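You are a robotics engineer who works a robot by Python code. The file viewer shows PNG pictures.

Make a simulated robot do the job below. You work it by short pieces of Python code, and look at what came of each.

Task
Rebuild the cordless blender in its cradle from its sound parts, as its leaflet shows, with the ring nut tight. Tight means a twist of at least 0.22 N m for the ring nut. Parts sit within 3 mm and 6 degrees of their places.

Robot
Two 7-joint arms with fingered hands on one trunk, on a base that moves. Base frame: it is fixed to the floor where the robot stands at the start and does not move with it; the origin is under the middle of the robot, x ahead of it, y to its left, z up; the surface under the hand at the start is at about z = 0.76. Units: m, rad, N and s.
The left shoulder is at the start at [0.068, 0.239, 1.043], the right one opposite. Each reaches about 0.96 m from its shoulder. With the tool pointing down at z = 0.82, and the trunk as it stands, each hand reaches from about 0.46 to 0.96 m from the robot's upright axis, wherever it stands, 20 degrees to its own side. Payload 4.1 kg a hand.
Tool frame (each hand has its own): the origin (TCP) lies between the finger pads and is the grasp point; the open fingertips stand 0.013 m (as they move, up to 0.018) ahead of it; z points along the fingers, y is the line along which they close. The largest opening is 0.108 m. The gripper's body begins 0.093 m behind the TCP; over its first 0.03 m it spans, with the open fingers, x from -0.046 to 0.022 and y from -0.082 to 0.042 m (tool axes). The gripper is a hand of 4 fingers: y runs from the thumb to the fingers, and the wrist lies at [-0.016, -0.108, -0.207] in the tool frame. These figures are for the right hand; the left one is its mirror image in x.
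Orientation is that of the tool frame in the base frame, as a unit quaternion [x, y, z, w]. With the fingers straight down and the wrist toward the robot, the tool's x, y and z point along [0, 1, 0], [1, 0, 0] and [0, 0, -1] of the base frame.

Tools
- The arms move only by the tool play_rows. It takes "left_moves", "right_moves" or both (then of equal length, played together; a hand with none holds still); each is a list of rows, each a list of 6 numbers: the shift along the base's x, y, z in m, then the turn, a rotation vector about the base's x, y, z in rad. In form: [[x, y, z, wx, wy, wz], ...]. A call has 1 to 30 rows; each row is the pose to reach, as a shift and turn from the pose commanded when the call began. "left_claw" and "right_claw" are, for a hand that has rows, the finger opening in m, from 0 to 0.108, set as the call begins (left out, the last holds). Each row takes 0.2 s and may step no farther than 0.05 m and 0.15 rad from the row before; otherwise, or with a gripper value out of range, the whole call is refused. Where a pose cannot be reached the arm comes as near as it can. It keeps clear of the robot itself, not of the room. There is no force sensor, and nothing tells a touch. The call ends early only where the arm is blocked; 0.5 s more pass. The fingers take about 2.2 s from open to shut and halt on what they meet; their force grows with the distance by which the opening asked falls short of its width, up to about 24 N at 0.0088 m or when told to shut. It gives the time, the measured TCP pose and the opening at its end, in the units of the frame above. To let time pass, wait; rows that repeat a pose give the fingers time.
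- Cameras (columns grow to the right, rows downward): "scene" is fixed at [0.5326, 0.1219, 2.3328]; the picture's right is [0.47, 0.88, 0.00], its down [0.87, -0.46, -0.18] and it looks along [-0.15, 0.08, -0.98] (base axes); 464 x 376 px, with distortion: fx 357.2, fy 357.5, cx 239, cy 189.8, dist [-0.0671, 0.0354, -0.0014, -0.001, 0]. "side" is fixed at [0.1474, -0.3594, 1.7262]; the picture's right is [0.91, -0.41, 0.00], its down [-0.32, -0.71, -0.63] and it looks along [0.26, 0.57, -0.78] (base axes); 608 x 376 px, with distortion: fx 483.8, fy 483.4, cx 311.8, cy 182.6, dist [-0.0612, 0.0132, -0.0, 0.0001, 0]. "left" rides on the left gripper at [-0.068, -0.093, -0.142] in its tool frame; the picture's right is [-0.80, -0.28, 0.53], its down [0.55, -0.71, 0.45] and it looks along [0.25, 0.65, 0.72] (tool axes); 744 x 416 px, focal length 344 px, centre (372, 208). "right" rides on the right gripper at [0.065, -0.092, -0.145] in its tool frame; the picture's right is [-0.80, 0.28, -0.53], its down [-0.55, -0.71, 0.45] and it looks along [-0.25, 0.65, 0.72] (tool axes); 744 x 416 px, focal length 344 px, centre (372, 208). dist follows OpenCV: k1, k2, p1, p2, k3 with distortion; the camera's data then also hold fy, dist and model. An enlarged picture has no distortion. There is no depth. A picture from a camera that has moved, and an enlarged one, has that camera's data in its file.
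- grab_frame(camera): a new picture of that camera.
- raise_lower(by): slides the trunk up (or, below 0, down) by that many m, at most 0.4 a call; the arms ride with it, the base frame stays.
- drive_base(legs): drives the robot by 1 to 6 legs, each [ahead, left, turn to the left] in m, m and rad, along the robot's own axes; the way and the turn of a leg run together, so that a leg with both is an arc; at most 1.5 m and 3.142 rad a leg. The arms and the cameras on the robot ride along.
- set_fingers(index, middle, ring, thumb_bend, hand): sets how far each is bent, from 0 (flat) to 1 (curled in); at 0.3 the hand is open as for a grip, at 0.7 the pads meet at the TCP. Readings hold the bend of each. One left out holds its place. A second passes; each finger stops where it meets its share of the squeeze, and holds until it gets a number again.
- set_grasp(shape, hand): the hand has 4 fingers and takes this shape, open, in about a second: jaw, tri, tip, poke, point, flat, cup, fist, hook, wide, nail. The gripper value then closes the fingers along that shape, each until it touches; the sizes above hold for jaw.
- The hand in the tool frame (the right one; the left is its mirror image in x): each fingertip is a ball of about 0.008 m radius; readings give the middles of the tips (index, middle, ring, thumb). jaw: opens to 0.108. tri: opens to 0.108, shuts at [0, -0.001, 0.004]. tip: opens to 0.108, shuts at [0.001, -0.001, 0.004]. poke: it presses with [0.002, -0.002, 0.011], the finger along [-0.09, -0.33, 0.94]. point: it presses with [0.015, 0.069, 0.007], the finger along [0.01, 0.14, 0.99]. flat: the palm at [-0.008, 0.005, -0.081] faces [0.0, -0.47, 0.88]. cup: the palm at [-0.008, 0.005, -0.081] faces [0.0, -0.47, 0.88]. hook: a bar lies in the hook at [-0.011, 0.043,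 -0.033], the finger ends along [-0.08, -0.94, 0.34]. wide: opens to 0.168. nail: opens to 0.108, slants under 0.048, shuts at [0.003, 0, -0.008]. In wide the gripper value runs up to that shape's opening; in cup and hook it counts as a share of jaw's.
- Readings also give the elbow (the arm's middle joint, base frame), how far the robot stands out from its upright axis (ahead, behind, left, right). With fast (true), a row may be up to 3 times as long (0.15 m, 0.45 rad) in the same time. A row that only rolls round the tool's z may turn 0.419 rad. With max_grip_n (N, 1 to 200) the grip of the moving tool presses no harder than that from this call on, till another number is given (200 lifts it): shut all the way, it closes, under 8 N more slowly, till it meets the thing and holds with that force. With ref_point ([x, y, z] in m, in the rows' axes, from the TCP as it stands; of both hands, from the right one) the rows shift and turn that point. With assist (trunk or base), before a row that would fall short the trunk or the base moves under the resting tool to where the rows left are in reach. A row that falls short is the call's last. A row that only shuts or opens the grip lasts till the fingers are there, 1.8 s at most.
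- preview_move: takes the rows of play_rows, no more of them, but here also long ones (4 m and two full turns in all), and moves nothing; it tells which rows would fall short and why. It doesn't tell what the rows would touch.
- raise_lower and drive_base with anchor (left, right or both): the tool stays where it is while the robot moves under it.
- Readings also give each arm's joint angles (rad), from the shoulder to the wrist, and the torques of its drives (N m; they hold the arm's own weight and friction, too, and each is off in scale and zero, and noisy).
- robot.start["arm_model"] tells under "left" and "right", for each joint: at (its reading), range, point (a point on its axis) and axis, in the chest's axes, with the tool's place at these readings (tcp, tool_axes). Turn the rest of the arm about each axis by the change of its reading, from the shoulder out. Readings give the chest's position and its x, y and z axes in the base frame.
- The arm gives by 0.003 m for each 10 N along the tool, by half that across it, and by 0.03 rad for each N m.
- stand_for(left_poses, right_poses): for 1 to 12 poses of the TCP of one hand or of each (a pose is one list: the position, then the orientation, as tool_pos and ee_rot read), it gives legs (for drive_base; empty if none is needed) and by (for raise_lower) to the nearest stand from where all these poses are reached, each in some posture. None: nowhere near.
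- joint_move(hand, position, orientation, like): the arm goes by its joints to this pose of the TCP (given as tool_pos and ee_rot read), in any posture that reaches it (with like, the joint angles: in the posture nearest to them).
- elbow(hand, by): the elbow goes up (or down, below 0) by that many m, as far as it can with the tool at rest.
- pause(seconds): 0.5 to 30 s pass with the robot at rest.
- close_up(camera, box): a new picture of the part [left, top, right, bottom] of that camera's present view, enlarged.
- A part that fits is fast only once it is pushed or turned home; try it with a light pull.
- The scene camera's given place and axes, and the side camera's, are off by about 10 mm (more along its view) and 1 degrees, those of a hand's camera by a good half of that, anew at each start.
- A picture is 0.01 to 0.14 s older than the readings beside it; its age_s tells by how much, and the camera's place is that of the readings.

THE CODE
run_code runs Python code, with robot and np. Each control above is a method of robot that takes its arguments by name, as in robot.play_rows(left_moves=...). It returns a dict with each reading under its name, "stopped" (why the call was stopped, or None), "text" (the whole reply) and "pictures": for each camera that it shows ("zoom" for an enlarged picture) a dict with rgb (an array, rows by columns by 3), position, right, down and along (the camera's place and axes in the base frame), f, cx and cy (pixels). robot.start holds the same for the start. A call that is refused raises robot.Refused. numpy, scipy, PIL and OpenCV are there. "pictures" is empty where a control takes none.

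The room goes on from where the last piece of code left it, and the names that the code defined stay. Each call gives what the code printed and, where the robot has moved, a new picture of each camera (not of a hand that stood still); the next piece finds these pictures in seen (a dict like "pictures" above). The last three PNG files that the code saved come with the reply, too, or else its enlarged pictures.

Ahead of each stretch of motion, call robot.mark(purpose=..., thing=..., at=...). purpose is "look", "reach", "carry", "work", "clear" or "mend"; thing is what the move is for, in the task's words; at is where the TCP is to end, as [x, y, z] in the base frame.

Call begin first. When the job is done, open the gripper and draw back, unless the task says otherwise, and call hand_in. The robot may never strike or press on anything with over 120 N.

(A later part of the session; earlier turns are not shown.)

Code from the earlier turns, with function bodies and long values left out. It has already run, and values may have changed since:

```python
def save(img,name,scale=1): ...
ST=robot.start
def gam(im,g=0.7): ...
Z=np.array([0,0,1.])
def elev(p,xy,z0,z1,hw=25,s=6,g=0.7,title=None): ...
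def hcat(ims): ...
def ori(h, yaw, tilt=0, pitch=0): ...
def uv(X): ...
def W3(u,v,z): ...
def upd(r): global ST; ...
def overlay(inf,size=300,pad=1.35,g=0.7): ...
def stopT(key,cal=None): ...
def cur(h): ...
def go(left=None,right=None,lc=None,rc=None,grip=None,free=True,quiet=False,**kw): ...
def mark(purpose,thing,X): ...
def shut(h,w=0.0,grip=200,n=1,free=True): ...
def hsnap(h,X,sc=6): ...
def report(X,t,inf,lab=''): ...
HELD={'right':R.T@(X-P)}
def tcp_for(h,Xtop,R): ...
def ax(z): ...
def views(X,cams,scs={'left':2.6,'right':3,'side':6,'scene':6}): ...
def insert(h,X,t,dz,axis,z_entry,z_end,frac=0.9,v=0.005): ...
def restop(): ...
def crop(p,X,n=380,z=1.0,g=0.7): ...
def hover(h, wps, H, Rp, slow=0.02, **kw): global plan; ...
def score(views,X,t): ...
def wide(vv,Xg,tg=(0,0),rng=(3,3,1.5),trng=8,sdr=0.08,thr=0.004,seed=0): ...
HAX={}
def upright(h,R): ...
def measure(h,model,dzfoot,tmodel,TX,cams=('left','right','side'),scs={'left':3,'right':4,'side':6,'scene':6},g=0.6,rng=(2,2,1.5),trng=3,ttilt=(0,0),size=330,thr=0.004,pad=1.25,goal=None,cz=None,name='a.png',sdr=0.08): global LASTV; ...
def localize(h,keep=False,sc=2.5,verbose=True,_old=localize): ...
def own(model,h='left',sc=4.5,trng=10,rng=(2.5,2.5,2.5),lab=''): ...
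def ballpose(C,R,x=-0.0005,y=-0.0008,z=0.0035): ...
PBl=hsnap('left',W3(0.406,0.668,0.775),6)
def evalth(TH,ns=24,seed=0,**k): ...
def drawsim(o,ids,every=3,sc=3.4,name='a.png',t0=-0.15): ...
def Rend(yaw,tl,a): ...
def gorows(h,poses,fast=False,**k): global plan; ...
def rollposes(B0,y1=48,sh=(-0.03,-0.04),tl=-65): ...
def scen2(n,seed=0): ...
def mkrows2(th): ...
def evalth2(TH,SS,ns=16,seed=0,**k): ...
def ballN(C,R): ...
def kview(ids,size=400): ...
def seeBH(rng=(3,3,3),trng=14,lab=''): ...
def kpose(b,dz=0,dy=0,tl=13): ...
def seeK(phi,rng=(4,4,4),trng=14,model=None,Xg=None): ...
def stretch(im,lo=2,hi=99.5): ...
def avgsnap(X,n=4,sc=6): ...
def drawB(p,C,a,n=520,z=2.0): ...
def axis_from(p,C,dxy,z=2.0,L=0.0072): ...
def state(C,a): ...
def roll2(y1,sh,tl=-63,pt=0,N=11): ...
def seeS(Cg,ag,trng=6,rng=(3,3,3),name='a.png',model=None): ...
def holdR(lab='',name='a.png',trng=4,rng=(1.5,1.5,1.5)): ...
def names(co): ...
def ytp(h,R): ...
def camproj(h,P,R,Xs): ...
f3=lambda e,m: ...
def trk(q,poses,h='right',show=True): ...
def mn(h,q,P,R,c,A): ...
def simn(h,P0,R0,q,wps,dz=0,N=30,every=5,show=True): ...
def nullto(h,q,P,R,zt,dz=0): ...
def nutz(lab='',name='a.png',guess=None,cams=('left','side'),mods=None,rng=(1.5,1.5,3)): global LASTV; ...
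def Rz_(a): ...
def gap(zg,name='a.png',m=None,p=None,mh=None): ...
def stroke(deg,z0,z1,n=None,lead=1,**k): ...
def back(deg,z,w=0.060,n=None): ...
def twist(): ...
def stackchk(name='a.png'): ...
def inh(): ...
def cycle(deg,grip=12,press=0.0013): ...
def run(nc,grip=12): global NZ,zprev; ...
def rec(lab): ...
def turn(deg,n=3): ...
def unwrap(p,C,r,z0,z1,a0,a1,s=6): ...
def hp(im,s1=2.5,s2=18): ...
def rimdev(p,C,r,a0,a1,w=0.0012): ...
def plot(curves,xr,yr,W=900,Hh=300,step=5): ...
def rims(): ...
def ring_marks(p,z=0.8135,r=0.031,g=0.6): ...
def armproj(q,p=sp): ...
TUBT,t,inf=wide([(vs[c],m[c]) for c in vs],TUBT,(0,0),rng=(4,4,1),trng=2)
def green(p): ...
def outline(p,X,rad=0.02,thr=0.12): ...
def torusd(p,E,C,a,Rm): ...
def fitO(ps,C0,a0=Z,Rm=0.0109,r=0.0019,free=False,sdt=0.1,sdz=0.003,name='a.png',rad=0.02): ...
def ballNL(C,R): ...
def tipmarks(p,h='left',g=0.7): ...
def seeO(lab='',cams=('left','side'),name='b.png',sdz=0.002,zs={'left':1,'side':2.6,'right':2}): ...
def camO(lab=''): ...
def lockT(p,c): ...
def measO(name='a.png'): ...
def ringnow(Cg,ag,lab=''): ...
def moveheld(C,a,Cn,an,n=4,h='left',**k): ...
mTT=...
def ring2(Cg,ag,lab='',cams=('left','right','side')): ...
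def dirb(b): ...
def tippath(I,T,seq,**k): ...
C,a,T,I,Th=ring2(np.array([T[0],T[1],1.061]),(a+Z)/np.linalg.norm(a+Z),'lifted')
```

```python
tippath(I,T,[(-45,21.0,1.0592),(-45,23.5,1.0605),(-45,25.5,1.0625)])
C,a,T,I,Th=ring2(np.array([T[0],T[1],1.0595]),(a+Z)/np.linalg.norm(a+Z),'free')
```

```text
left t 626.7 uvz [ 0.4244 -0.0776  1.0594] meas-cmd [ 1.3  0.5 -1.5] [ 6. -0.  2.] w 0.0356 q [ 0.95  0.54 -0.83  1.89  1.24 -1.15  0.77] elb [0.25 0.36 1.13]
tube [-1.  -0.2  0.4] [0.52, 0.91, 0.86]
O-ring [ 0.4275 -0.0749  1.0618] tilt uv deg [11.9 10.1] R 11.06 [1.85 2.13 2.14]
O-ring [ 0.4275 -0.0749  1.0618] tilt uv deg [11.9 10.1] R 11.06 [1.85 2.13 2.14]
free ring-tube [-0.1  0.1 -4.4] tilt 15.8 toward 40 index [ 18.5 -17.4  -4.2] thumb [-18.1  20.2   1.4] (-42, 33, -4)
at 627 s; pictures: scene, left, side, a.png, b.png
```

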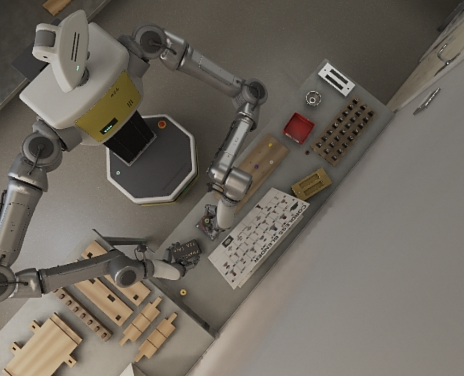

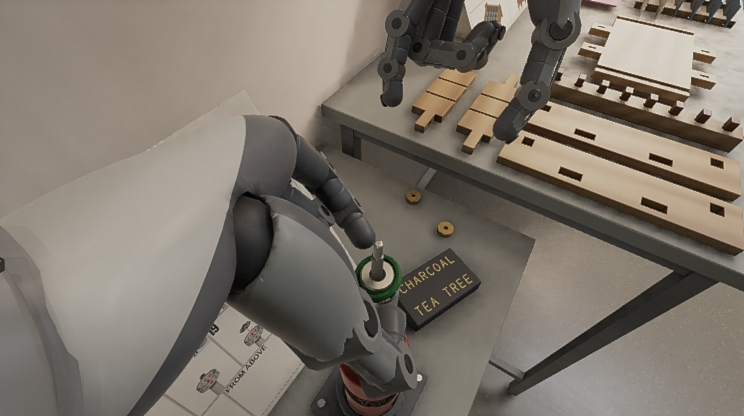

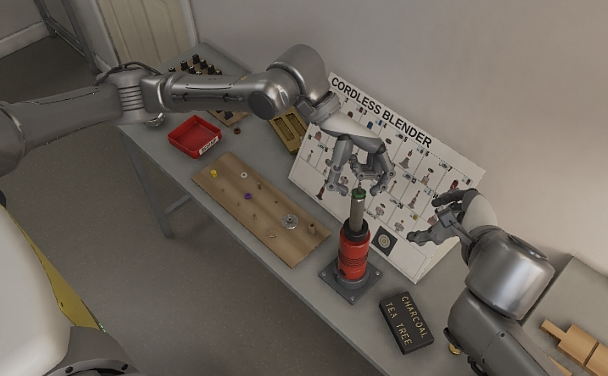

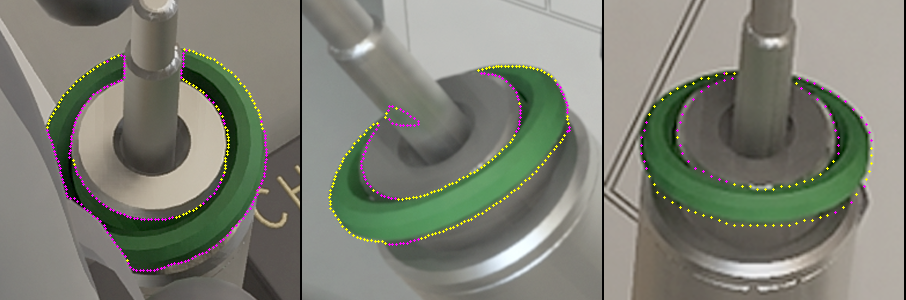

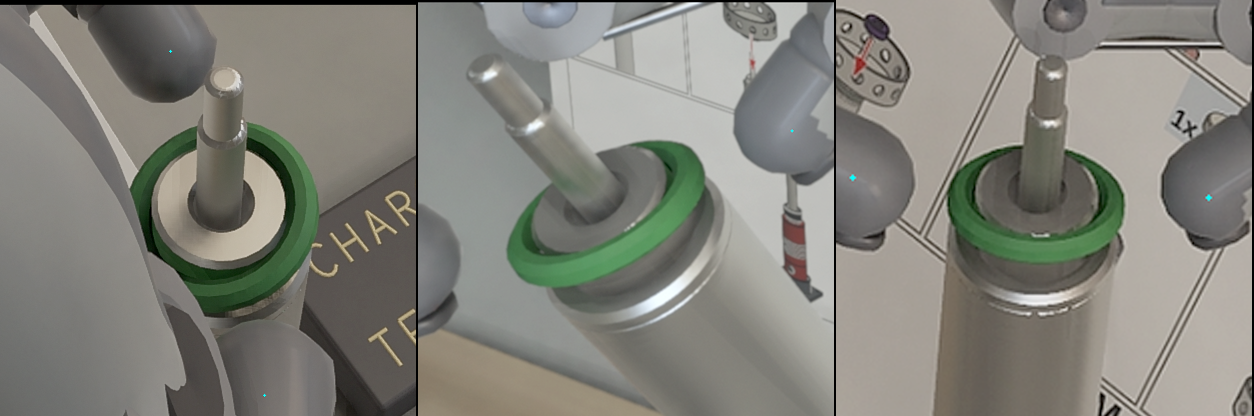

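```python
def segd(A_,B_,C_,D_):
    s=np.linspace(0,1,15)[:,None]; return np.linalg.norm((A_+s*(B_-A_))[:,None]-(C_+s*(D_-C_))[None],axis=2).min()
def shaftclear(P,R,f=None):
    f=np.array(ST['left_fingertips']) if f is None else f; w=lambda x:P+R@np.array(x); S0,S1=ax(1.066),ax(1.095)
    segs={'mid':[(0.009,0.042,-0.043),(0.009,0.010,-0.040)],'midtip':[(0.009,0.010,-0.040),f[1]],'ring':[(0.028,0.04,-0.045),(0.028,0.008,-0.045)],'idx':[f[0],f[0]+[0,0.014,-0.009]],'idx2':[f[0]+[0,0.014,-0.009],(0,0.055,-0.045)],'thumb':[f[3],f[3]+[0,-0.02,-0.012]]}
    return {k:round(float(segd(w(v[0]),w(v[1]),S0,S1)-0.003-0.009)*1e3,1) for k,v in segs.items()}
seq=[(-48,25.5,1.067),(-56,24.5,1.073),(-70,22.5,1.0775),(-88,20,1.079),(-106,18,1.0785),(-118,17,1.0765),(-120,16.9,1.0738),(-120,16.9,1.071),(-120,16.9,1.0685),(-120,16.9,1.0666),(-120,16.9,1.0654)]
P,R=cur('left')
for b,r,z in seq[::2]: print(b,r,z,shaftclear(P+(np.array([T[0],T[1],0])+dirb(b)*r*1e-3+[0,0,z]-I),R))
```

```text
-48 25.5 1.067 {'mid': 12.4, 'midtip': 12.4, 'ring': 29.5, 'idx': 12.4, 'idx2': 26.5, 'thumb': 16.4}
-70 22.5 1.0775 {'mid': 4.7, 'midtip': 4.7, 'ring': 21.0, 'idx': 10.2, 'idx2': 21.8, 'thumb': 23.0}
-106 18 1.0785 {'mid': 0.4, 'midtip': 2.3, 'ring': 15.4, 'idx': 7.1, 'idx2': 12.7, 'thumb': 36.1}
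-120 16.9 1.0738 {'mid': -2.3, 'midtip': 3.0, 'ring': 15.0, 'idx': 6.0, 'idx2': 9.3, 'thumb': 40.3}
-120 16.9 1.0685 {'mid': -3.0, 'midtip': 2.6, 'ring': 15.0, 'idx': 6.0, 'idx2': 9.3, 'thumb': 40.4}
-120 16.9 1.0654 {'mid': -3.0, 'midtip': 2.6, 'ring': 15.0, 'idx': 6.0, 'idx2': 9.3, 'thumb': 40.3}
at 627 s; pictures: none, as the robot has not moved
```

```python
f=np.array(ST['left_fingertips'])
for tl in (33,42,50):
    Rq=ori('left',-42,tl,-2)
    for k,bs in ((0,(-100,-115,-130)),(3,(180,195,210))):
        for b in bs:
            Pq=np.array([T[0],T[1],1.0655])+dirb(b)*0.0169-Rq@f[k]; c_=shaftclear(Pq,Rq); print(tl,'index' if k==0 else 'thumb',b,c_)
```

```text
33 index -100 {'mid': -0.5, 'midtip': 1.3, 'ring': 17.8, 'idx': 5.1, 'idx2': 12.2, 'thumb': 34.5}
33 index -115 {'mid': -2.1, 'midtip': 2.7, 'ring': 15.9, 'idx': 5.4, 'idx2': 9.6, 'thumb': 38.8}
33 index -130 {'mid': -2.6, 'midtip': 5.9, 'ring': 15.2, 'idx': 4.7, 'idx2': 6.7, 'thumb': 43.2}
33 thumb 180 {'mid': 13.9, 'midtip': 7.8, 'ring': 24.3, 'idx': 29.9, 'idx2': 41.9, 'thumb': 6.6}
33 thumb 195 {'mid': 16.1, 'midtip': 7.4, 'ring': 24.2, 'idx': 34.1, 'idx2': 45.8, 'thumb': 6.5}
33 thumb 210 {'mid': 19.5, 'midtip': 9.1, 'ring': 25.8, 'idx': 38.5, 'idx2': 50.2, 'thumb': 6.3}
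42 index -100 {'mid': 2.8, 'midtip': 4.2, 'ring': 19.8, 'idx': 5.1, 'idx2': 11.7, 'thumb': 34.4}
42 index -115 {'mid': 1.2, 'midtip': 5.0, 'ring': 18.0, 'idx': 5.2, 'idx2': 9.0, 'thumb': 38.8}
42 index -130 {'mid': 0.8, 'midtip': 7.8, 'ring': 17.3, 'idx': 4.2, 'idx2': 5.9, 'thumb': 43.2}
42 thumb 180 {'mid': 15.2, 'midtip': 11.5, 'ring': 25.6, 'idx': 29.9, 'idx2': 41.7, 'thumb': 6.6}
42 thumb 195 {'mid': 16.9, 'midtip': 10.8, 'ring': 25.4, 'idx': 34.1, 'idx2': 45.6, 'thumb': 6.5}
42 thumb 210 {'mid': 20.1, 'midtip': 11.8, 'ring': 26.8, 'idx': 38.5, 'idx2': 49.9, 'thumb': 6.3}
50 index -100 {'mid': 5.1, 'midtip': 6.3, 'ring': 20.7, 'idx': 5.1, 'idx2': 11.3, 'thumb': 34.4}
50 index -115 {'mid': 3.6, 'midtip': 6.8, 'ring': 18.8, 'idx': 5.0, 'idx2': 8.5, 'thumb': 38.8}
50 index -130 {'mid': 3.2, 'midtip': 9.3, 'ring': 18.1, 'idx': 3.8, 'idx2': 5.3, 'thumb': 43.2}
50 thumb 180 {'mid': 16.2, 'midtip': 13.9, 'ring': 26.1, 'idx': 30.0, 'idx2': 41.6, 'thumb': 6.6}
50 thumb 195 {'mid': 17.7, 'midtip': 13.3, 'ring': 25.8, 'idx': 34.2, 'idx2': 45.4, 'thumb': 6.5}
50 thumb 210 {'mid': 20.6, 'midtip': 14.0, 'ring': 27.1, 'idx': 38.6, 'idx2': 49.7, 'thumb': 6.3}
at 627 s; pictures: none, as the robot has not moved
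```

```python
seq=[(138,27,1.071),(152,25,1.076),(172,21.5,1.079),(192,18.6,1.079),(204,17.2,1.077),(206,17.0,1.074),(206,17.0,1.0712),(206,17.0,1.0687),(206,17.0,1.0667),(206,17.0,1.0654)]
tippath(Th,T,seq)
C,a,T,I,Th=ring2(np.array([T[0],T[1],1.0578]),Z,'pressed')
```

```text
left t 628.9 uvz [ 0.4272 -0.1053  1.0571] meas-cmd [ 0.2 -0.7 -0.5] [6. 1. 3.] w 0.0356 q [ 0.98  0.48 -0.86  1.85  1.2  -1.14  0.79] elb [0.26 0.33 1.13]
tube [-1.1 -0.3  0.5] [0.01, 0.71, 0.72]
O-ring [ 0.4261 -0.0765  1.0591] tilt uv deg [ 4.6 -0.7] R 11.11 [1.64 2.36 1.96]
O-ring [ 0.4261 -0.0765  1.0591] tilt uv deg [ 4.7 -0.7] R 11.11 [1.64 2.37 1.96]
pressed ring-tube [-1.5 -1.4 -7.2] tilt 4.7 toward -9 index [ 21.2 -45.6  -5.1] thumb [-15.4  -8.1   0.5] (-42, 33, -4)
at 629 s; pictures: scene, left, side, a.png, b.png
```

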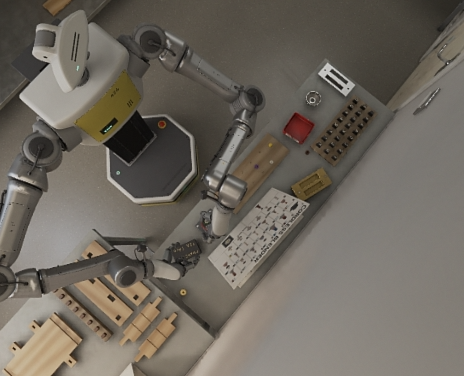

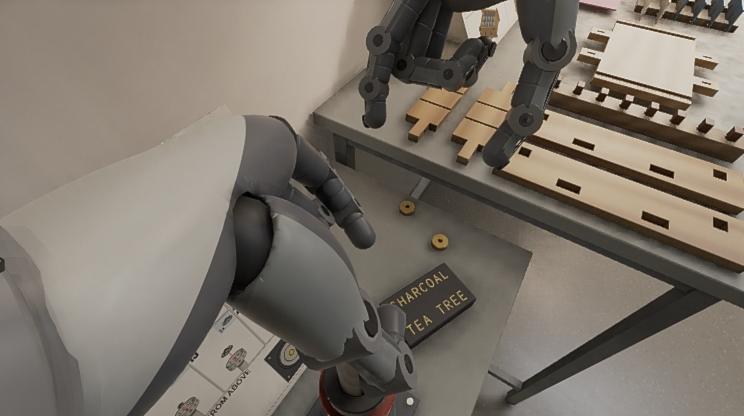

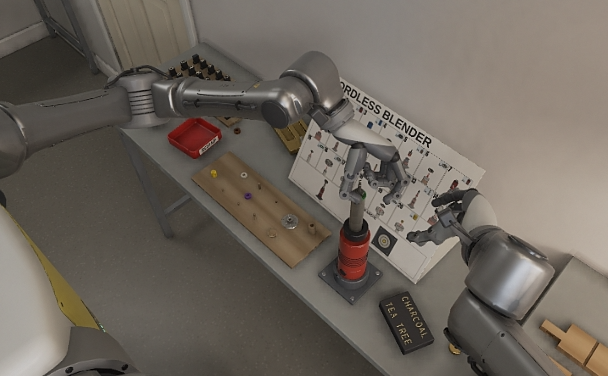

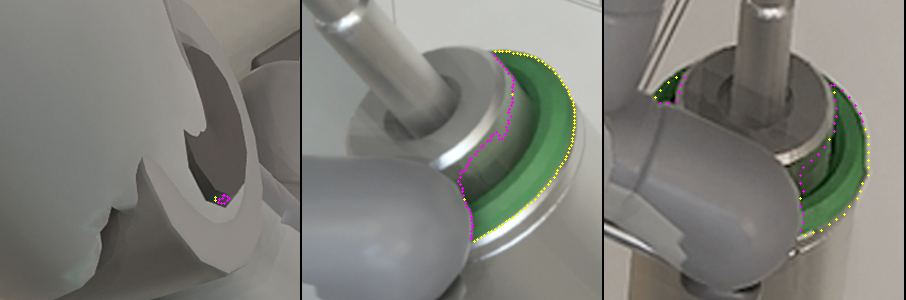

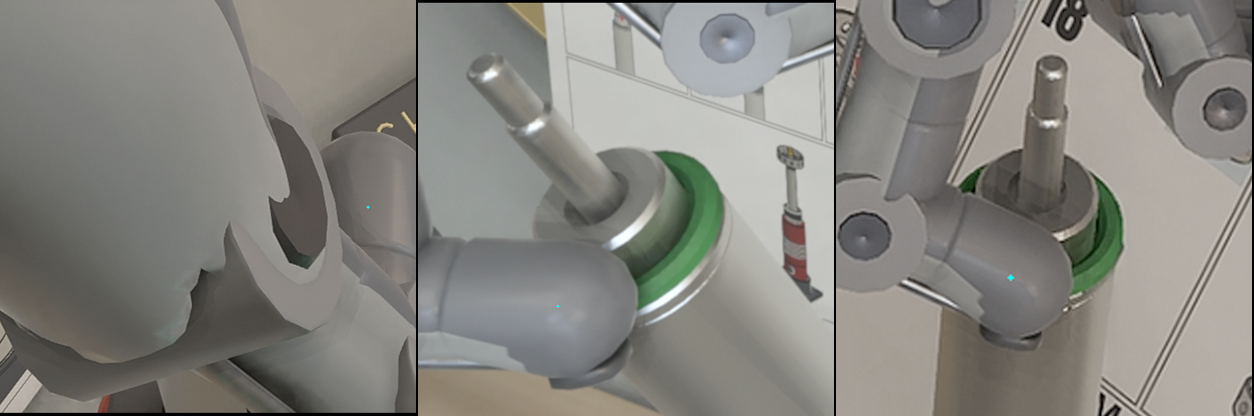

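```python
P,R=cur('left'); PCL=W3(0.41,0.02,1.13); RCL=ori('left',-32,18)
mark('clear','O-ring',PCL)
go(left=[(P+W3(-0.003,-0.002,0.02),R),(P+W3(-0.004,-0.002,0.055),R),(PCL,RCL)],vmax=0.03,v0=0.006,v1=0.012,rnd=0.012,grip=200)
C,a,T,I,Th=ring2(np.array([T[0],T[1],1.0575]),Z,'seated')
BG=W3(0.406,0.668,0.789); pb=views(BG+[0,0,-0.012],('side','scene'),{'side':6,'scene':6})
save(hcat([crop(PBl,BG,416,1.0,0.7),crop(pb['side'],BG,416,2,0.7),crop(pb['scene'],BG,416,3,0.7),elev(PBl,BG,0.73,0.82,hw=40,s=4.6)]),'c.png')
```

```text
left t 631.0 uvz [0.4098 0.0197 1.1299] meas-cmd [-0.2 -0.4 -0.2] [ 1. -0.  7.] w 0.036 q [ 0.97  0.78 -0.78  2.24  1.06 -1.34  1.01] elb [0.24 0.44 1.18]
tube [-1.  -0.1 -0.6] [0.84, 0.87, 0.88]
O-ring [ 0.4272 -0.0754  1.0571] tilt uv deg [0.8 1. ] R 11.09 [2.   2.09 2.1 ]
O-ring [ 0.4272 -0.0754  1.0571] tilt uv deg [0.8 1. ] R 11.09 [2.   2.09 2.1 ]
seated ring-tube [-0.5 -0.6 -8. ] tilt 1.3 toward 51 index [ 5.  82.2 71.3] thumb [-38.3 112.3  73.8] (-32, 18, 0)
at 631 s; pictures: scene, left, side, a.png, b.png, c.png
```

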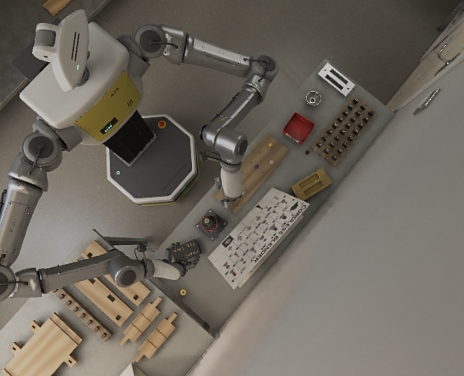

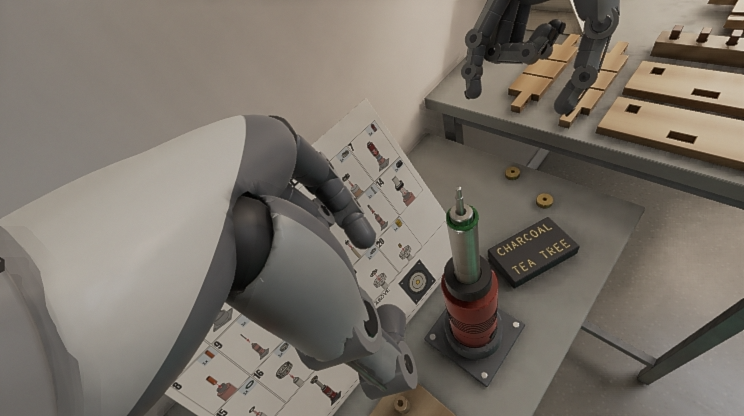

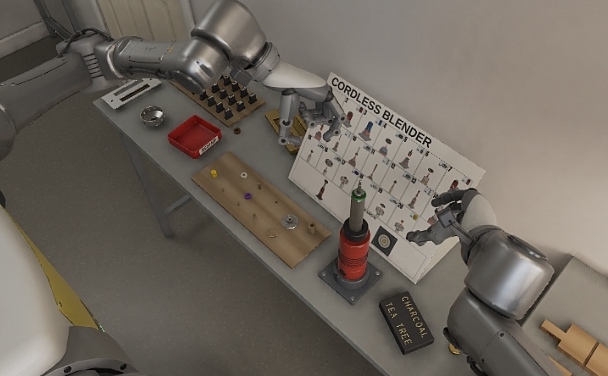

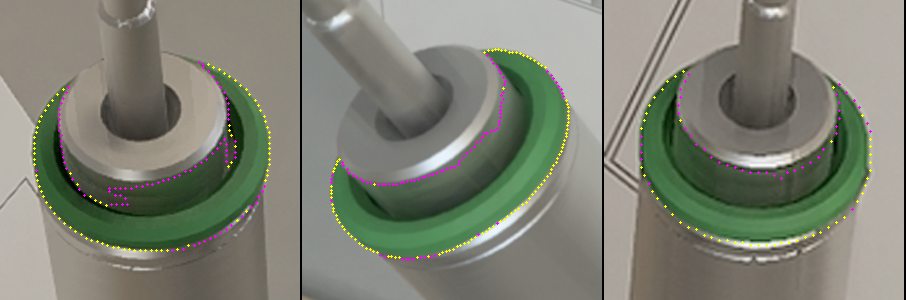

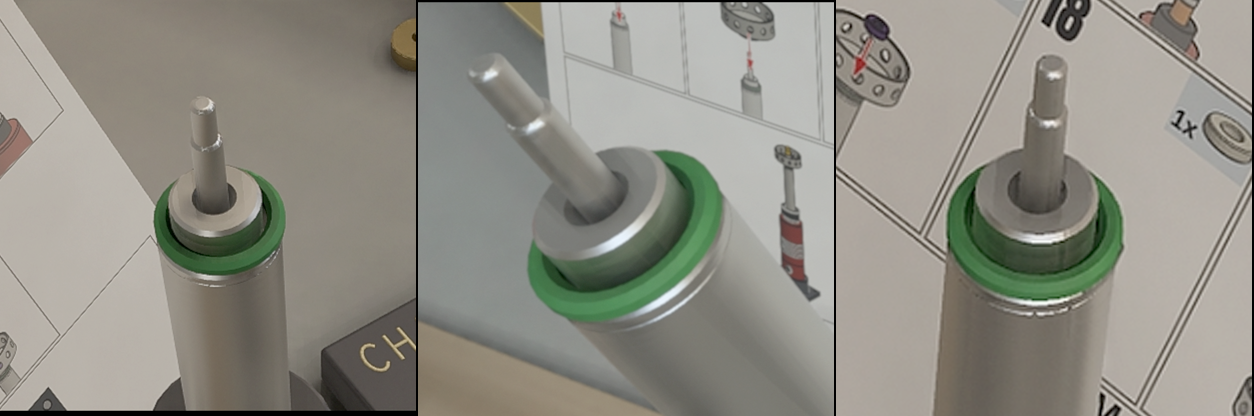

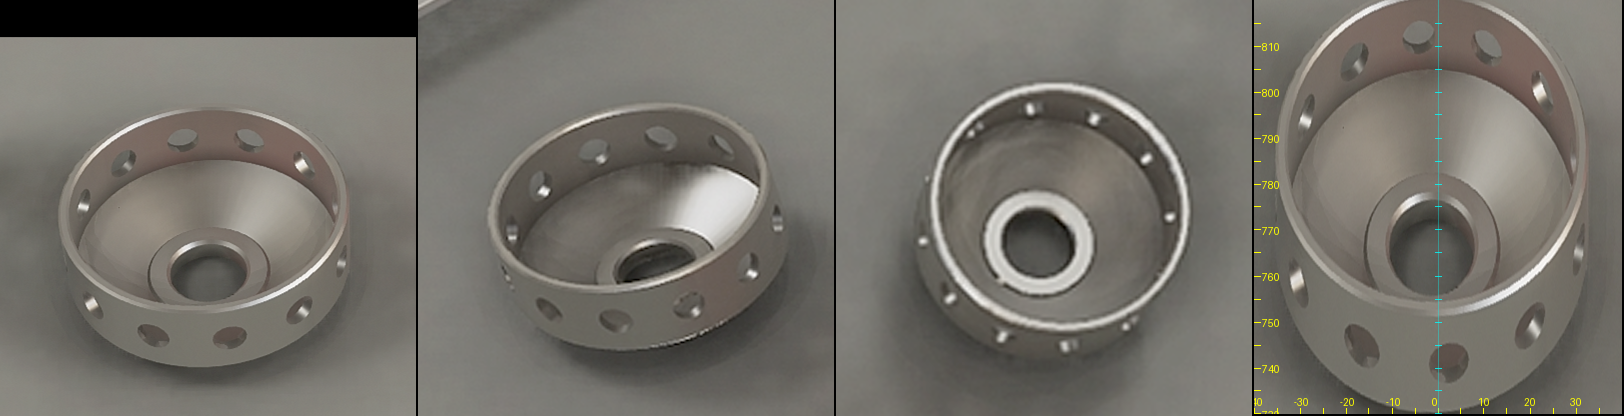

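```python
TUBT=T.copy(); TUBT[2]=1.0653
mbell=[('c',-0.6,33.9,(100,260)),('c',0,32.2,(100,260)),('c',-0.6,33.9,(-80,80)),('c',-16,33.9,(-60,60)),('c',-24,14.8,(110,250)),('c',-24,10,(110,250))]
Xb,t,inf=wide([(PBl,mbell),(pb['side'],mbell),(pb['scene'],[('c',0,34,'all'),('c',0,31.7,'all'),('c',-24,14.8,'all')])],BG,(0,0),rng=(4,4,2),trng=0,sdr=0.4); report(Xb,t,inf,'bell')
save(hcat([overlay(i,450,1.15,0.7) for i in inf]),'a.png')
```

```text
bell uvz [0.4087 0.6709 0.7889] tilt deg uv [-0.  0.] [('left', 0.49, [-1.09, -1.18, 0.43, 0.75, -1.3, -0.95]), ('side', 0.76, [-1.39, -0.32, -0.77, 1.6, 0.11, -0.54]), ('scene', 1.0, [-0.17, -0.14, -0.68])]
at 631 s; pictures: a.png
```

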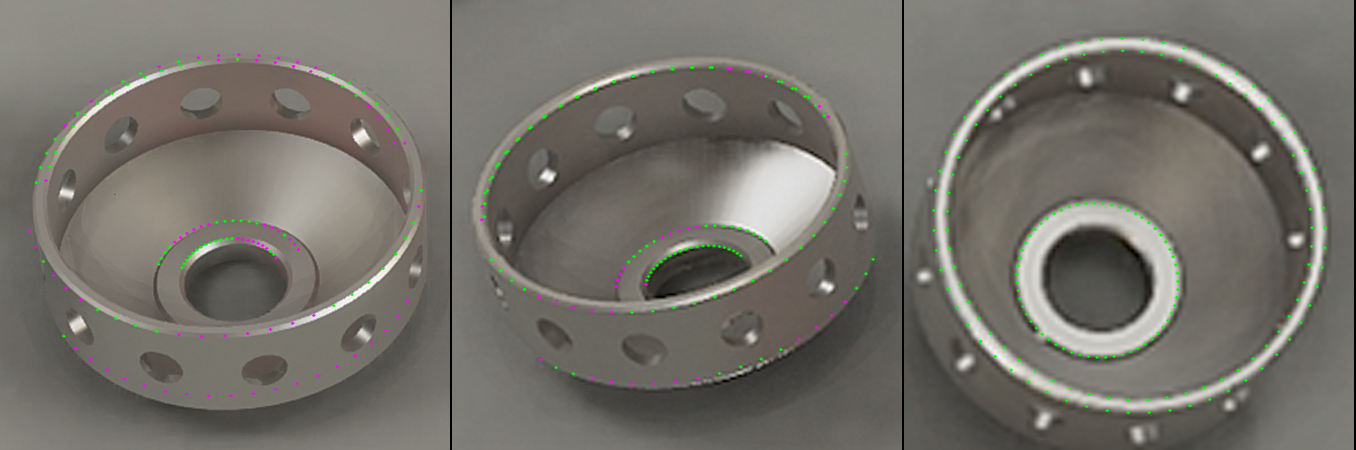

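```python
BELL=W3(0.4087,0.671,0.7885); RB=ori('left',15,0); PGB=ballpose(BELL+[0,0,-0.0105],RB,x=0.002,y=0.0,z=0.004)
mark('reach','bell guard',PGB)
upd(robot.set_grasp(shape='tri',hand='left')); restop()
hover('left',[(W3(0.39,0.36,1.03),ori('left',-8,8)),(PGB+W3(0,-0.02,0.12),RB)],PGB+[0,0,0.03],RB,slow=0.01,lc=0.09,vmax=0.045,rnd=0.05)
print(ST['left_fingertips'])
mbL=[('c',0,31.9,(60,200)),('c',-0.7,33.9,(60,200)),('c',-23.7,14.1,(60,260)),('c',-23.7,10.0,(60,260))]
p=hsnap('left',BELL,2.6); X,t,inf=wide([(p,mbL)],BELL,(0,0),rng=(4,4,1),trng=0,sdr=0.3); report(X,t,inf,'bell own')
save(hcat([gam(p['rgb'],0.7),overlay(inf[0],416,1.2,0.7)]),'a.png')
```

```text
left t 637.4 uvz [0.4093 0.6703 0.8115] meas-cmd [ 0.1  1.3 -0.5] [-6.  1. -2.] w 0.0916 q [ 0.17  1.19 -0.56  1.37  0.9  -0.55  0.56] elb [-0.01  0.58  1.15]
[[-0.0087, 0.0522, 0.0054], [0.0099, 0.0519, 0.0037], [0.0267, -0.0086, -0.0589], [0.0067, -0.0528, 0.0032]]
bell own uvz [0.4099 0.6707 0.7884] tilt deg uv [ 0. -0.] [('left', 0.6, [0.09, 0.02, 0.2, -0.31])]
at 637 s; pictures: scene, left, side, a.png
```

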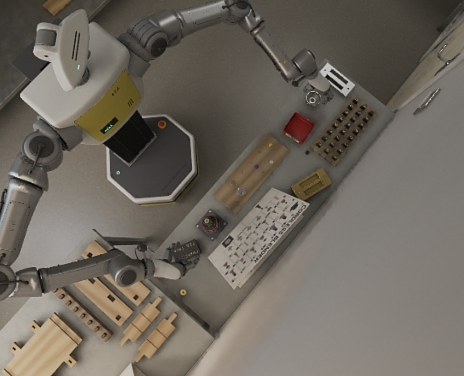

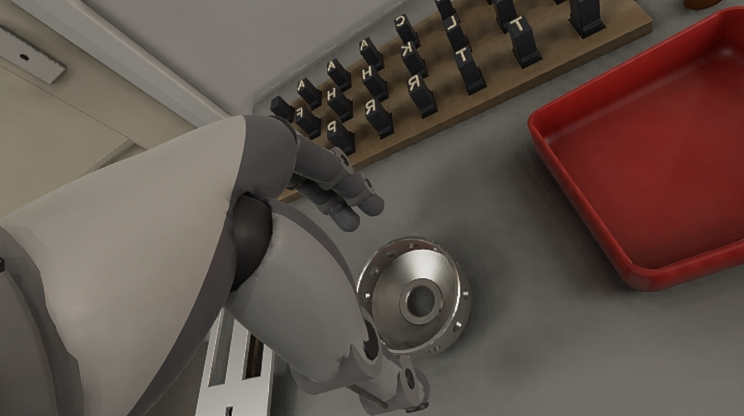

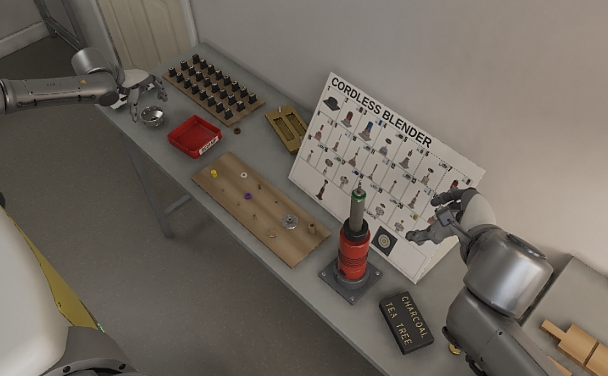

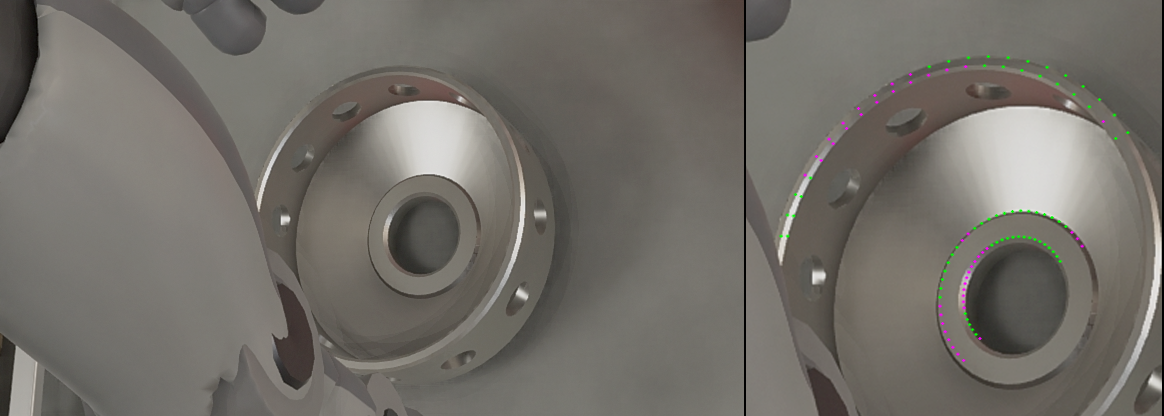

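```python
def tune(p,model,X,zr=2.5,rr=0.8):
    out=[]
    for m in model:
        best=max(((score([(p,[('c',m[1]+dz,m[2]+dr,m[3])])],X,(0,0))-0.002*dz*dz-0.02*dr*dr,dz,dr) for dz in np.arange(-zr,zr+0.01,0.2) for dr in np.arange(-rr,rr+0.01,0.1)))
        out.append(('c',round(m[1]+best[1],2),round(m[2]+best[2],2),m[3])); print(out[-1],round(best[0],2))
    return out
X,t,inf=wide([(p,[('c',0,31.9,(-30,250)),('c',-0.7,33.9,(90,250))])],BELL,(0,0),rng=(4,4,0),trng=0,sdr=0.3); report(X,t,inf,'rim')
mbL=tune(p,[('c',0,32.0,(-30,250)),('c',-0.7,33.9,(90,250)),('c',-15,31.7,(120,260)),('c',-23.7,14.2,'all'),('c',-23.7,9.9,'all')],X)
X,t,inf=wide([(p,mbL)],X,(0,0),rng=(1,1,0),trng=0,sdr=0.05); report(X,t,inf,'bell'); save(overlay(inf[0],500,1.1,0.7),'a.png')
```

```text
rim uvz [0.4091 0.6711 0.7885] tilt deg uv [ 0. -0.] [('left', 0.61, [0.16, -0.22])]
('c', np.float64(-0.5), np.float64(32.1), (-30, 250)) 0.64
('c', np.float64(-2.0), np.float64(33.3), (90, 250)) 0.58
('c', np.float64(-16.9), np.float64(31.8), (120, 260)) 0.75
('c', np.float64(-23.8), np.float64(14.2), 'all') 0.79
('c', np.float64(-24.6), np.float64(9.6), 'all') 0.88
bell uvz [0.4092 0.671  0.7885] tilt deg uv [ 0. -0.] [('left', 0.8, [-0.04, 0.04, -0.07, 0.12, -0.04])]
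at 637 s; pictures: a.png
```

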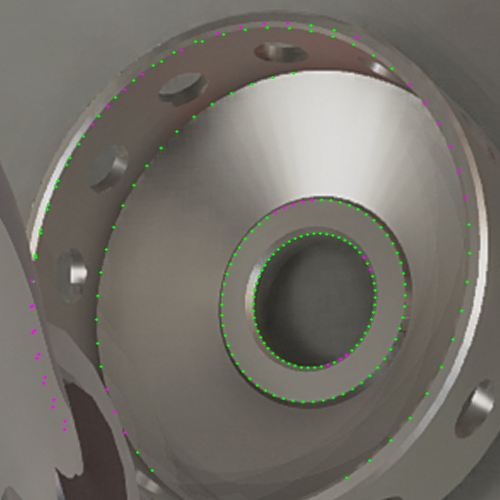

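```python
mbL=[('c',-0.5,32.1,(20,230)),('c',-16.9,31.8,(120,240)),('c',-23.8,14.25,'all'),('c',-24.6,9.6,'all')]
BELL=X.copy(); PGB=ballpose(BELL+[0,0,-0.0108],RB,x=0.0025,y=0.0,z=0.004)
go(left=[(PGB,RB)],lc=0.082,vmax=0.012,v0=0.005,v1=0.003,acc=0.005)
P,R=stopT(('left',ST['t'])); HELD['left']=R.T@(BELL-P); HAX['left']=R.T@Z
i0=own(mbL,sc=2.3,trng=2,rng=(3,3,1.5),lab='open'); print(ST['left_fingertips'])
e=np.array([0.0025,0.0,0])-HELD['left']*[1,1,0]; P,R=cur('left'); print(e)
go(left=[(P-R@e*(np.linalg.norm(e)>0.001),R)],lc=0.0,grip=6,free=False); shut('left',0.0,6,n=2,free=False); print(ST['left_fingertips'])
i1=own(mbL,sc=2.3,trng=4,rng=(3,3,1.5),lab='gripped')
mark('carry','bell guard',ax(1.085))
P,R=cur('left')
gorows('left',[(P,R),(P+[0,0,0.002],R),(P+[0,0,0.008],R),(P+[0,0,0.018],R),(P+[0,0,0.028],R),(P+[0,0,0.034],R)],lc=0.0,grip=10); print(ST['left_fingertips'])
i2=own(mbL,sc=2.3,trng=4,rng=(3,3,2),lab='lifted')
save(hcat([overlay(i,400,1.2,0.7) for i in (i0,i1,i2)]),'a.png')
```

```text
left t 638.7 uvz [0.409  0.6682 0.7816] meas-cmd [-1.6 -0.7 -0.2] [-2. -1. -3.] w 0.0835 q [ 0.18  1.13 -0.57  1.3   0.86 -0.51  0.54] elb [-0.01  0.57  1.12]
open t 638.7 in hand mm [ 2.22  0.82 -7.41] axis [ 0.011  0.005 -1.   ] inl 0.77 [ 0.   -0.02  0.05 -0.03]
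[[-0.0088, 0.047, 0.0052], [0.0085, 0.0478, 0.0034], [0.0275, -0.0077, -0.0603], [0.0062, -0.0492, 0.0029]]
[ 0.0003 -0.0008  0.    ]
left t 640.2 uvz [0.409  0.6682 0.7816] meas-cmd [-0.7 -0.5  0.3] [-0. -2. -1.] w 0.0637 q [ 0.17  1.13 -0.57  1.3   0.86 -0.51  0.54] elb [-0.01  0.57  1.12]
left t 640.9 uvz [0.409  0.6682 0.7816] meas-cmd [-0.5 -0.5  0.2] [-0. -2. -1.] w 0.0617 q [ 0.17  1.13 -0.57  1.3   0.86 -0.51  0.54] elb [-0.01  0.57  1.12]
[[-0.0102, 0.0391, 0.0046], [0.0087, 0.0382, 0.0045], [0.0268, -0.0067, -0.067], [0.0036, -0.0398, 0.0023]]
gripped t 640.9 in hand mm [ 2.08  0.48 -7.37] axis [ 0.007  0.01  -1.   ] inl 0.77 [ 0.01 -0.02  0.05 -0.04]
left t 642.6 uvz [0.41   0.6684 0.8158] meas-cmd [2.2 0.4 0.4] [ 2. -1. -1.] w 0.0597 q [ 0.16  1.19 -0.54  1.39  0.88 -0.56  0.58] elb [-0.01  0.58  1.15]
[[-0.0092, 0.0376, 0.0053], [0.0097, 0.0382, 0.0047], [0.0275, -0.0045, -0.0718], [0.0036, -0.0398, 0.0023]]
lifted t 642.6 in hand mm [ 2.18  0.19 -7.26] axis [ 0.007  0.008 -1.   ] inl 0.65 [ 0.01 -0.02  0.03 -0.03]
at 643 s; pictures: scene, left, side, a.png
```

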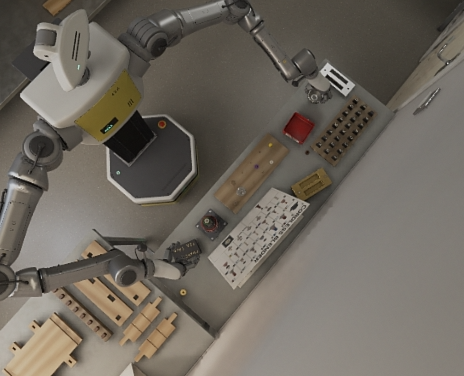

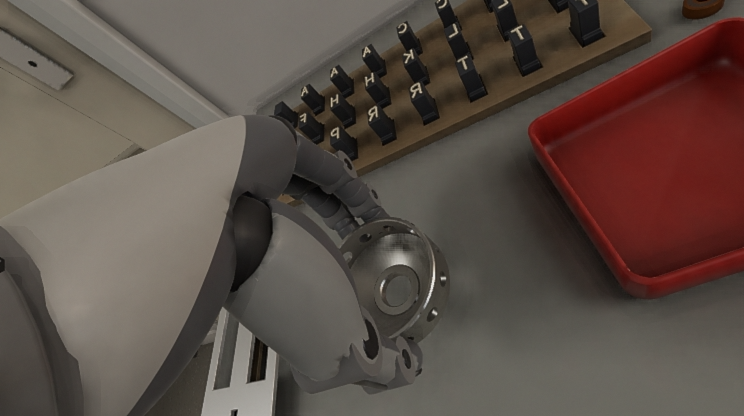

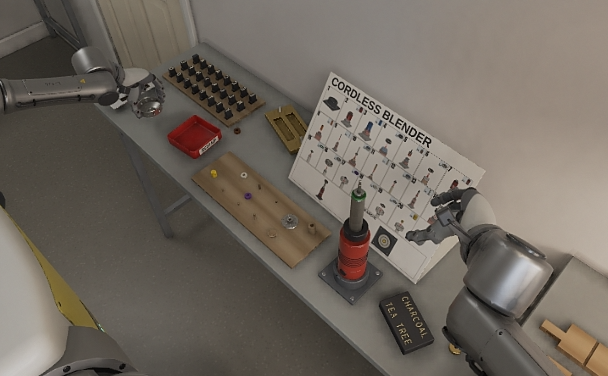

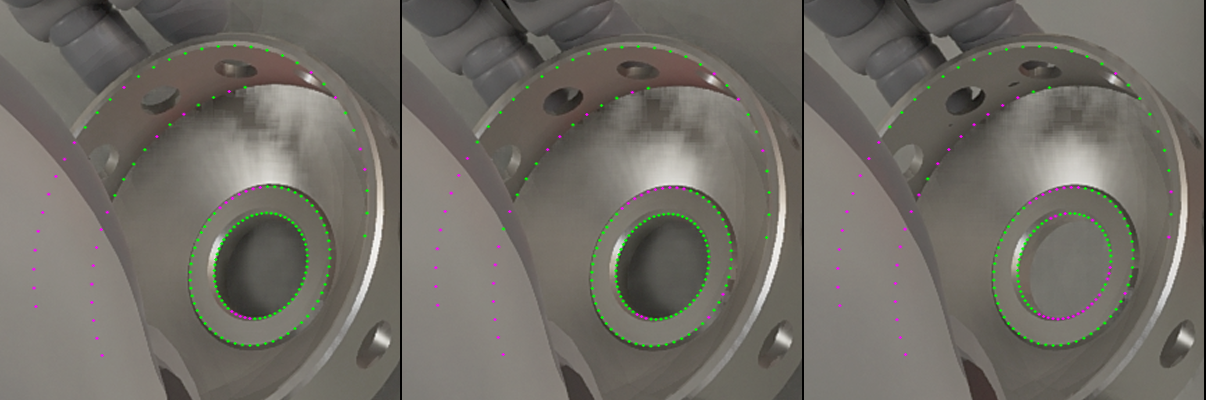

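```python
Rp=upright('left',ori('left',-40,0)); H=tcp_for('left',np.array([TUBT[0],TUBT[1],1.0653+0.007+0.029]),Rp); P,R=cur('left')
wps=[(P+W3(0,-0.01,0.06),R),(W3(0.41,0.30,1.06),ori('left',-15,0)),(H+W3(0,0.05,0.05),Rp),(H+[0,0,0.048],Rp),(H+[0,0,0.03],Rp),(H,Rp)]
_=simn('left',P,R,ST['left_joint angles'],wps,every=6)
go(left=wps,vmax=0.045,v0=0.008,v1=0.003,rnd=0.016,acc=0.009)
mbA={'left':mbL,'right':[('c',-0.5,32.1,(120,240)),('c',-1.5,33.9,(-60,60)),('c',-18.5,33.9,(-60,60))],'side':[('c',-0.5,32.1,(130,230)),('c',-1.5,33.9,(-60,60)),('c',-18.5,33.9,(-60,60)),('c',-23.8,14.25,(120,240))]}
mtk={'left':[('s',8,16,2.95),('s',19.5,27,2.3),('c',28.7,2.2,(90,270))],'right':[('s',-70,-35,12.5),('s',19.5,27,2.3)],'side':[('s',-85,-55,12.45),('s',19.5,27,2.3),('c',28.7,2.2,(90,270))]}
X,t=measure('left',mbA,-0.029,mtk,TUBT,scs={'left':2.3,'right':3,'side':6},trng=2,rng=(2.5,2.5,2),size=450,cz=1.07)
```

```text
[0.41  0.563 0.925] (7, 0, 0) m0.68 [ 0.1   1.36 -0.46  1.83  0.82 -0.75  0.75] elb [-0.03  0.61  1.21] fore [0.27 0.51 1.1 ] wr [0.3  0.57 1.13] leaf 0.353 top 0.949
[0.41  0.385 1.016] (-8, 0, 0) m0.30 [ 0.32  1.35 -0.52  2.22  0.83 -1.05  0.82] elb [0.02 0.6  1.22] fore [0.26 0.38 1.19] wr [0.31 0.42 1.22] leaf 0.215 top 0.844
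[0.415 0.198 1.086] (-23, 0, 0) m0.16 [ 0.75  1.07 -0.71  2.36  0.88 -1.39  0.87] elb [0.15 0.53 1.19] fore [0.27 0.23 1.26] wr [0.32 0.25 1.29] leaf 0.192 top 0.742
[0.425 0.004 1.136] (-38, 0, 0) m0.32 [ 1.1   0.67 -0.88  2.2   0.92 -1.52  0.88] elb [0.27 0.39 1.2 ] fore [0.29 0.07 1.31] wr [0.35 0.08 1.34] leaf 0.207 top 0.642
[ 0.426 -0.076  1.094] (-40, 0, 0) m0.46 [ 1.13  0.49 -1.01  2.06  0.79 -1.47  0.9 ] elb [0.29 0.32 1.18] fore [0.29 0.   1.27] wr [0.35 0.01 1.3 ] leaf 0.183 top 0.559
left t 649.0 uvz [ 0.4257 -0.077   1.0944] meas-cmd [-0.6 -0.6  0.4] [ 2. -2. -1.] w 0.0591 q [ 1.13  0.49 -1.01  2.07  0.78 -1.48  0.91] elb [0.29 0.32 1.18]
  lock left [0.3 0.1 0. ] 0.61;  lock right [-0.3 -0.1  0. ] 0.67;  lock side [0.  0.2 0. ] 0.74;
held uvz [ 0.4262 -0.0752  1.1029] tilt deg uv [-0.72 -0.54] [('left', 0.6, [0.15, 0.06, 0.14, -0.17]), ('right', 0.58, [-0.05, -0.23, 0.19]), ('side', 0.47, [-0.14, -0.01, 0.11, 0.16])]
FOOT - TARGET mm [-1.21 -0.12  8.57]  vs guess [-1.2 -0.   1.4] [-0.4 -0.7]
at 649 s; pictures: scene, left, side, a.png
```

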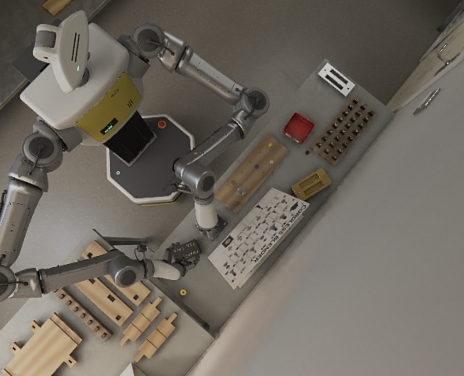

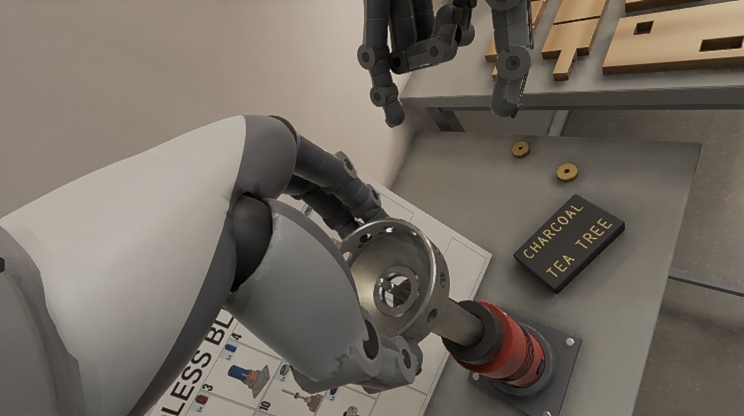

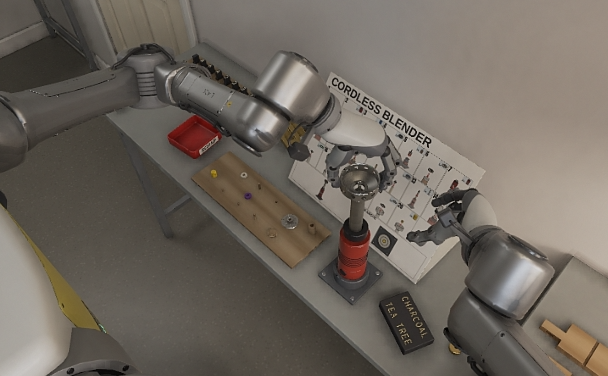

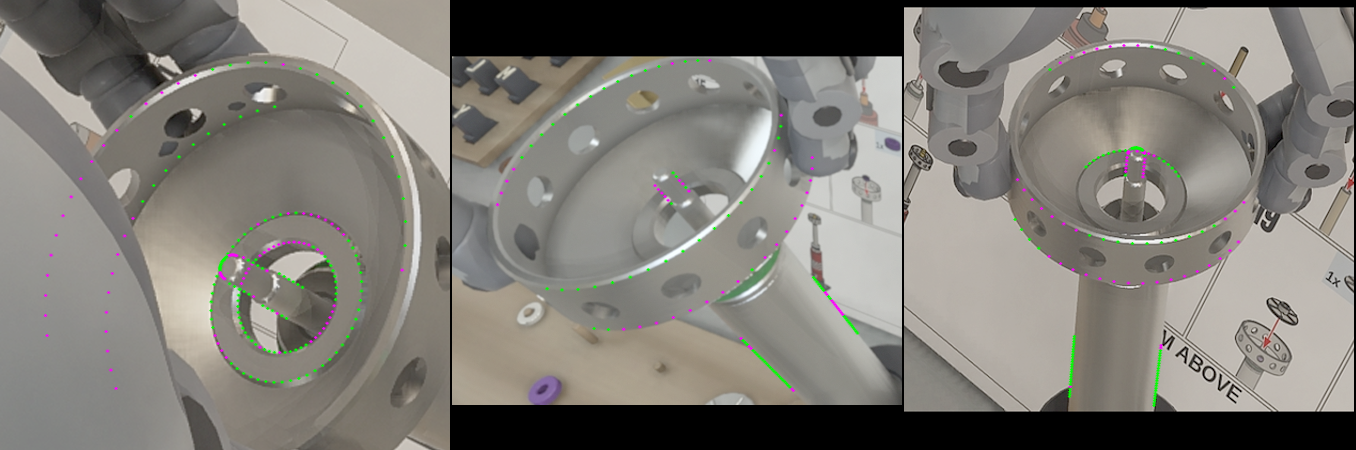

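```python
insert('left',X,t,-0.029,TUBT,1.0695,1.0575,frac=0.6,v=0.003); print(ST['left_fingertips'])
mbA['left']=[('c',-0.5,32.1,(20,200)),('c',-16.9,31.8,(120,200)),('c',-23.8,14.25,'all')]
X,t=measure('left',mbA,-0.029,mtk,TUBT,scs={'left':2.3,'right':3,'side':6},trng=4,rng=(2.5,2.5,4),size=450,cz=1.065)
```

```text
left t 650.7 uvz [ 0.427  -0.0768  1.078 ] meas-cmd [-0.4 -0.2  1.1] [ 2. -1.  1.] w 0.0591 q [ 1.1   0.48 -1.02  2.06  0.76 -1.46  0.9 ] elb [0.29 0.32 1.17]
[[-0.0085, 0.036, 0.0042], [0.009, 0.0368, 0.0036], [0.0275, -0.0045, -0.0718], [0.0038, -0.0402, 0.0027]]
  lock left [-0.2 -0.2 -0. ] 0.74;  lock right [-0.3  0.   0. ] 0.69;  lock side [-0.3  0.1 -0. ] 0.84;
held uvz [ 0.4279 -0.0749  1.0891] tilt deg uv [0.3  0.74] [('left', 0.69, [0.15, 0.02, 0.19]), ('right', 0.5, [-0.04, -0.04, 0.09]), ('side', 0.46, [-0.16, -0.07, 0.16, 0.04])]
FOOT - TARGET mm [-0.01 -0.4  -5.25]  vs guess [0.5 0.6 0.7] [0.3 1.2]
at 651 s; pictures: scene, left, side, a.png
```

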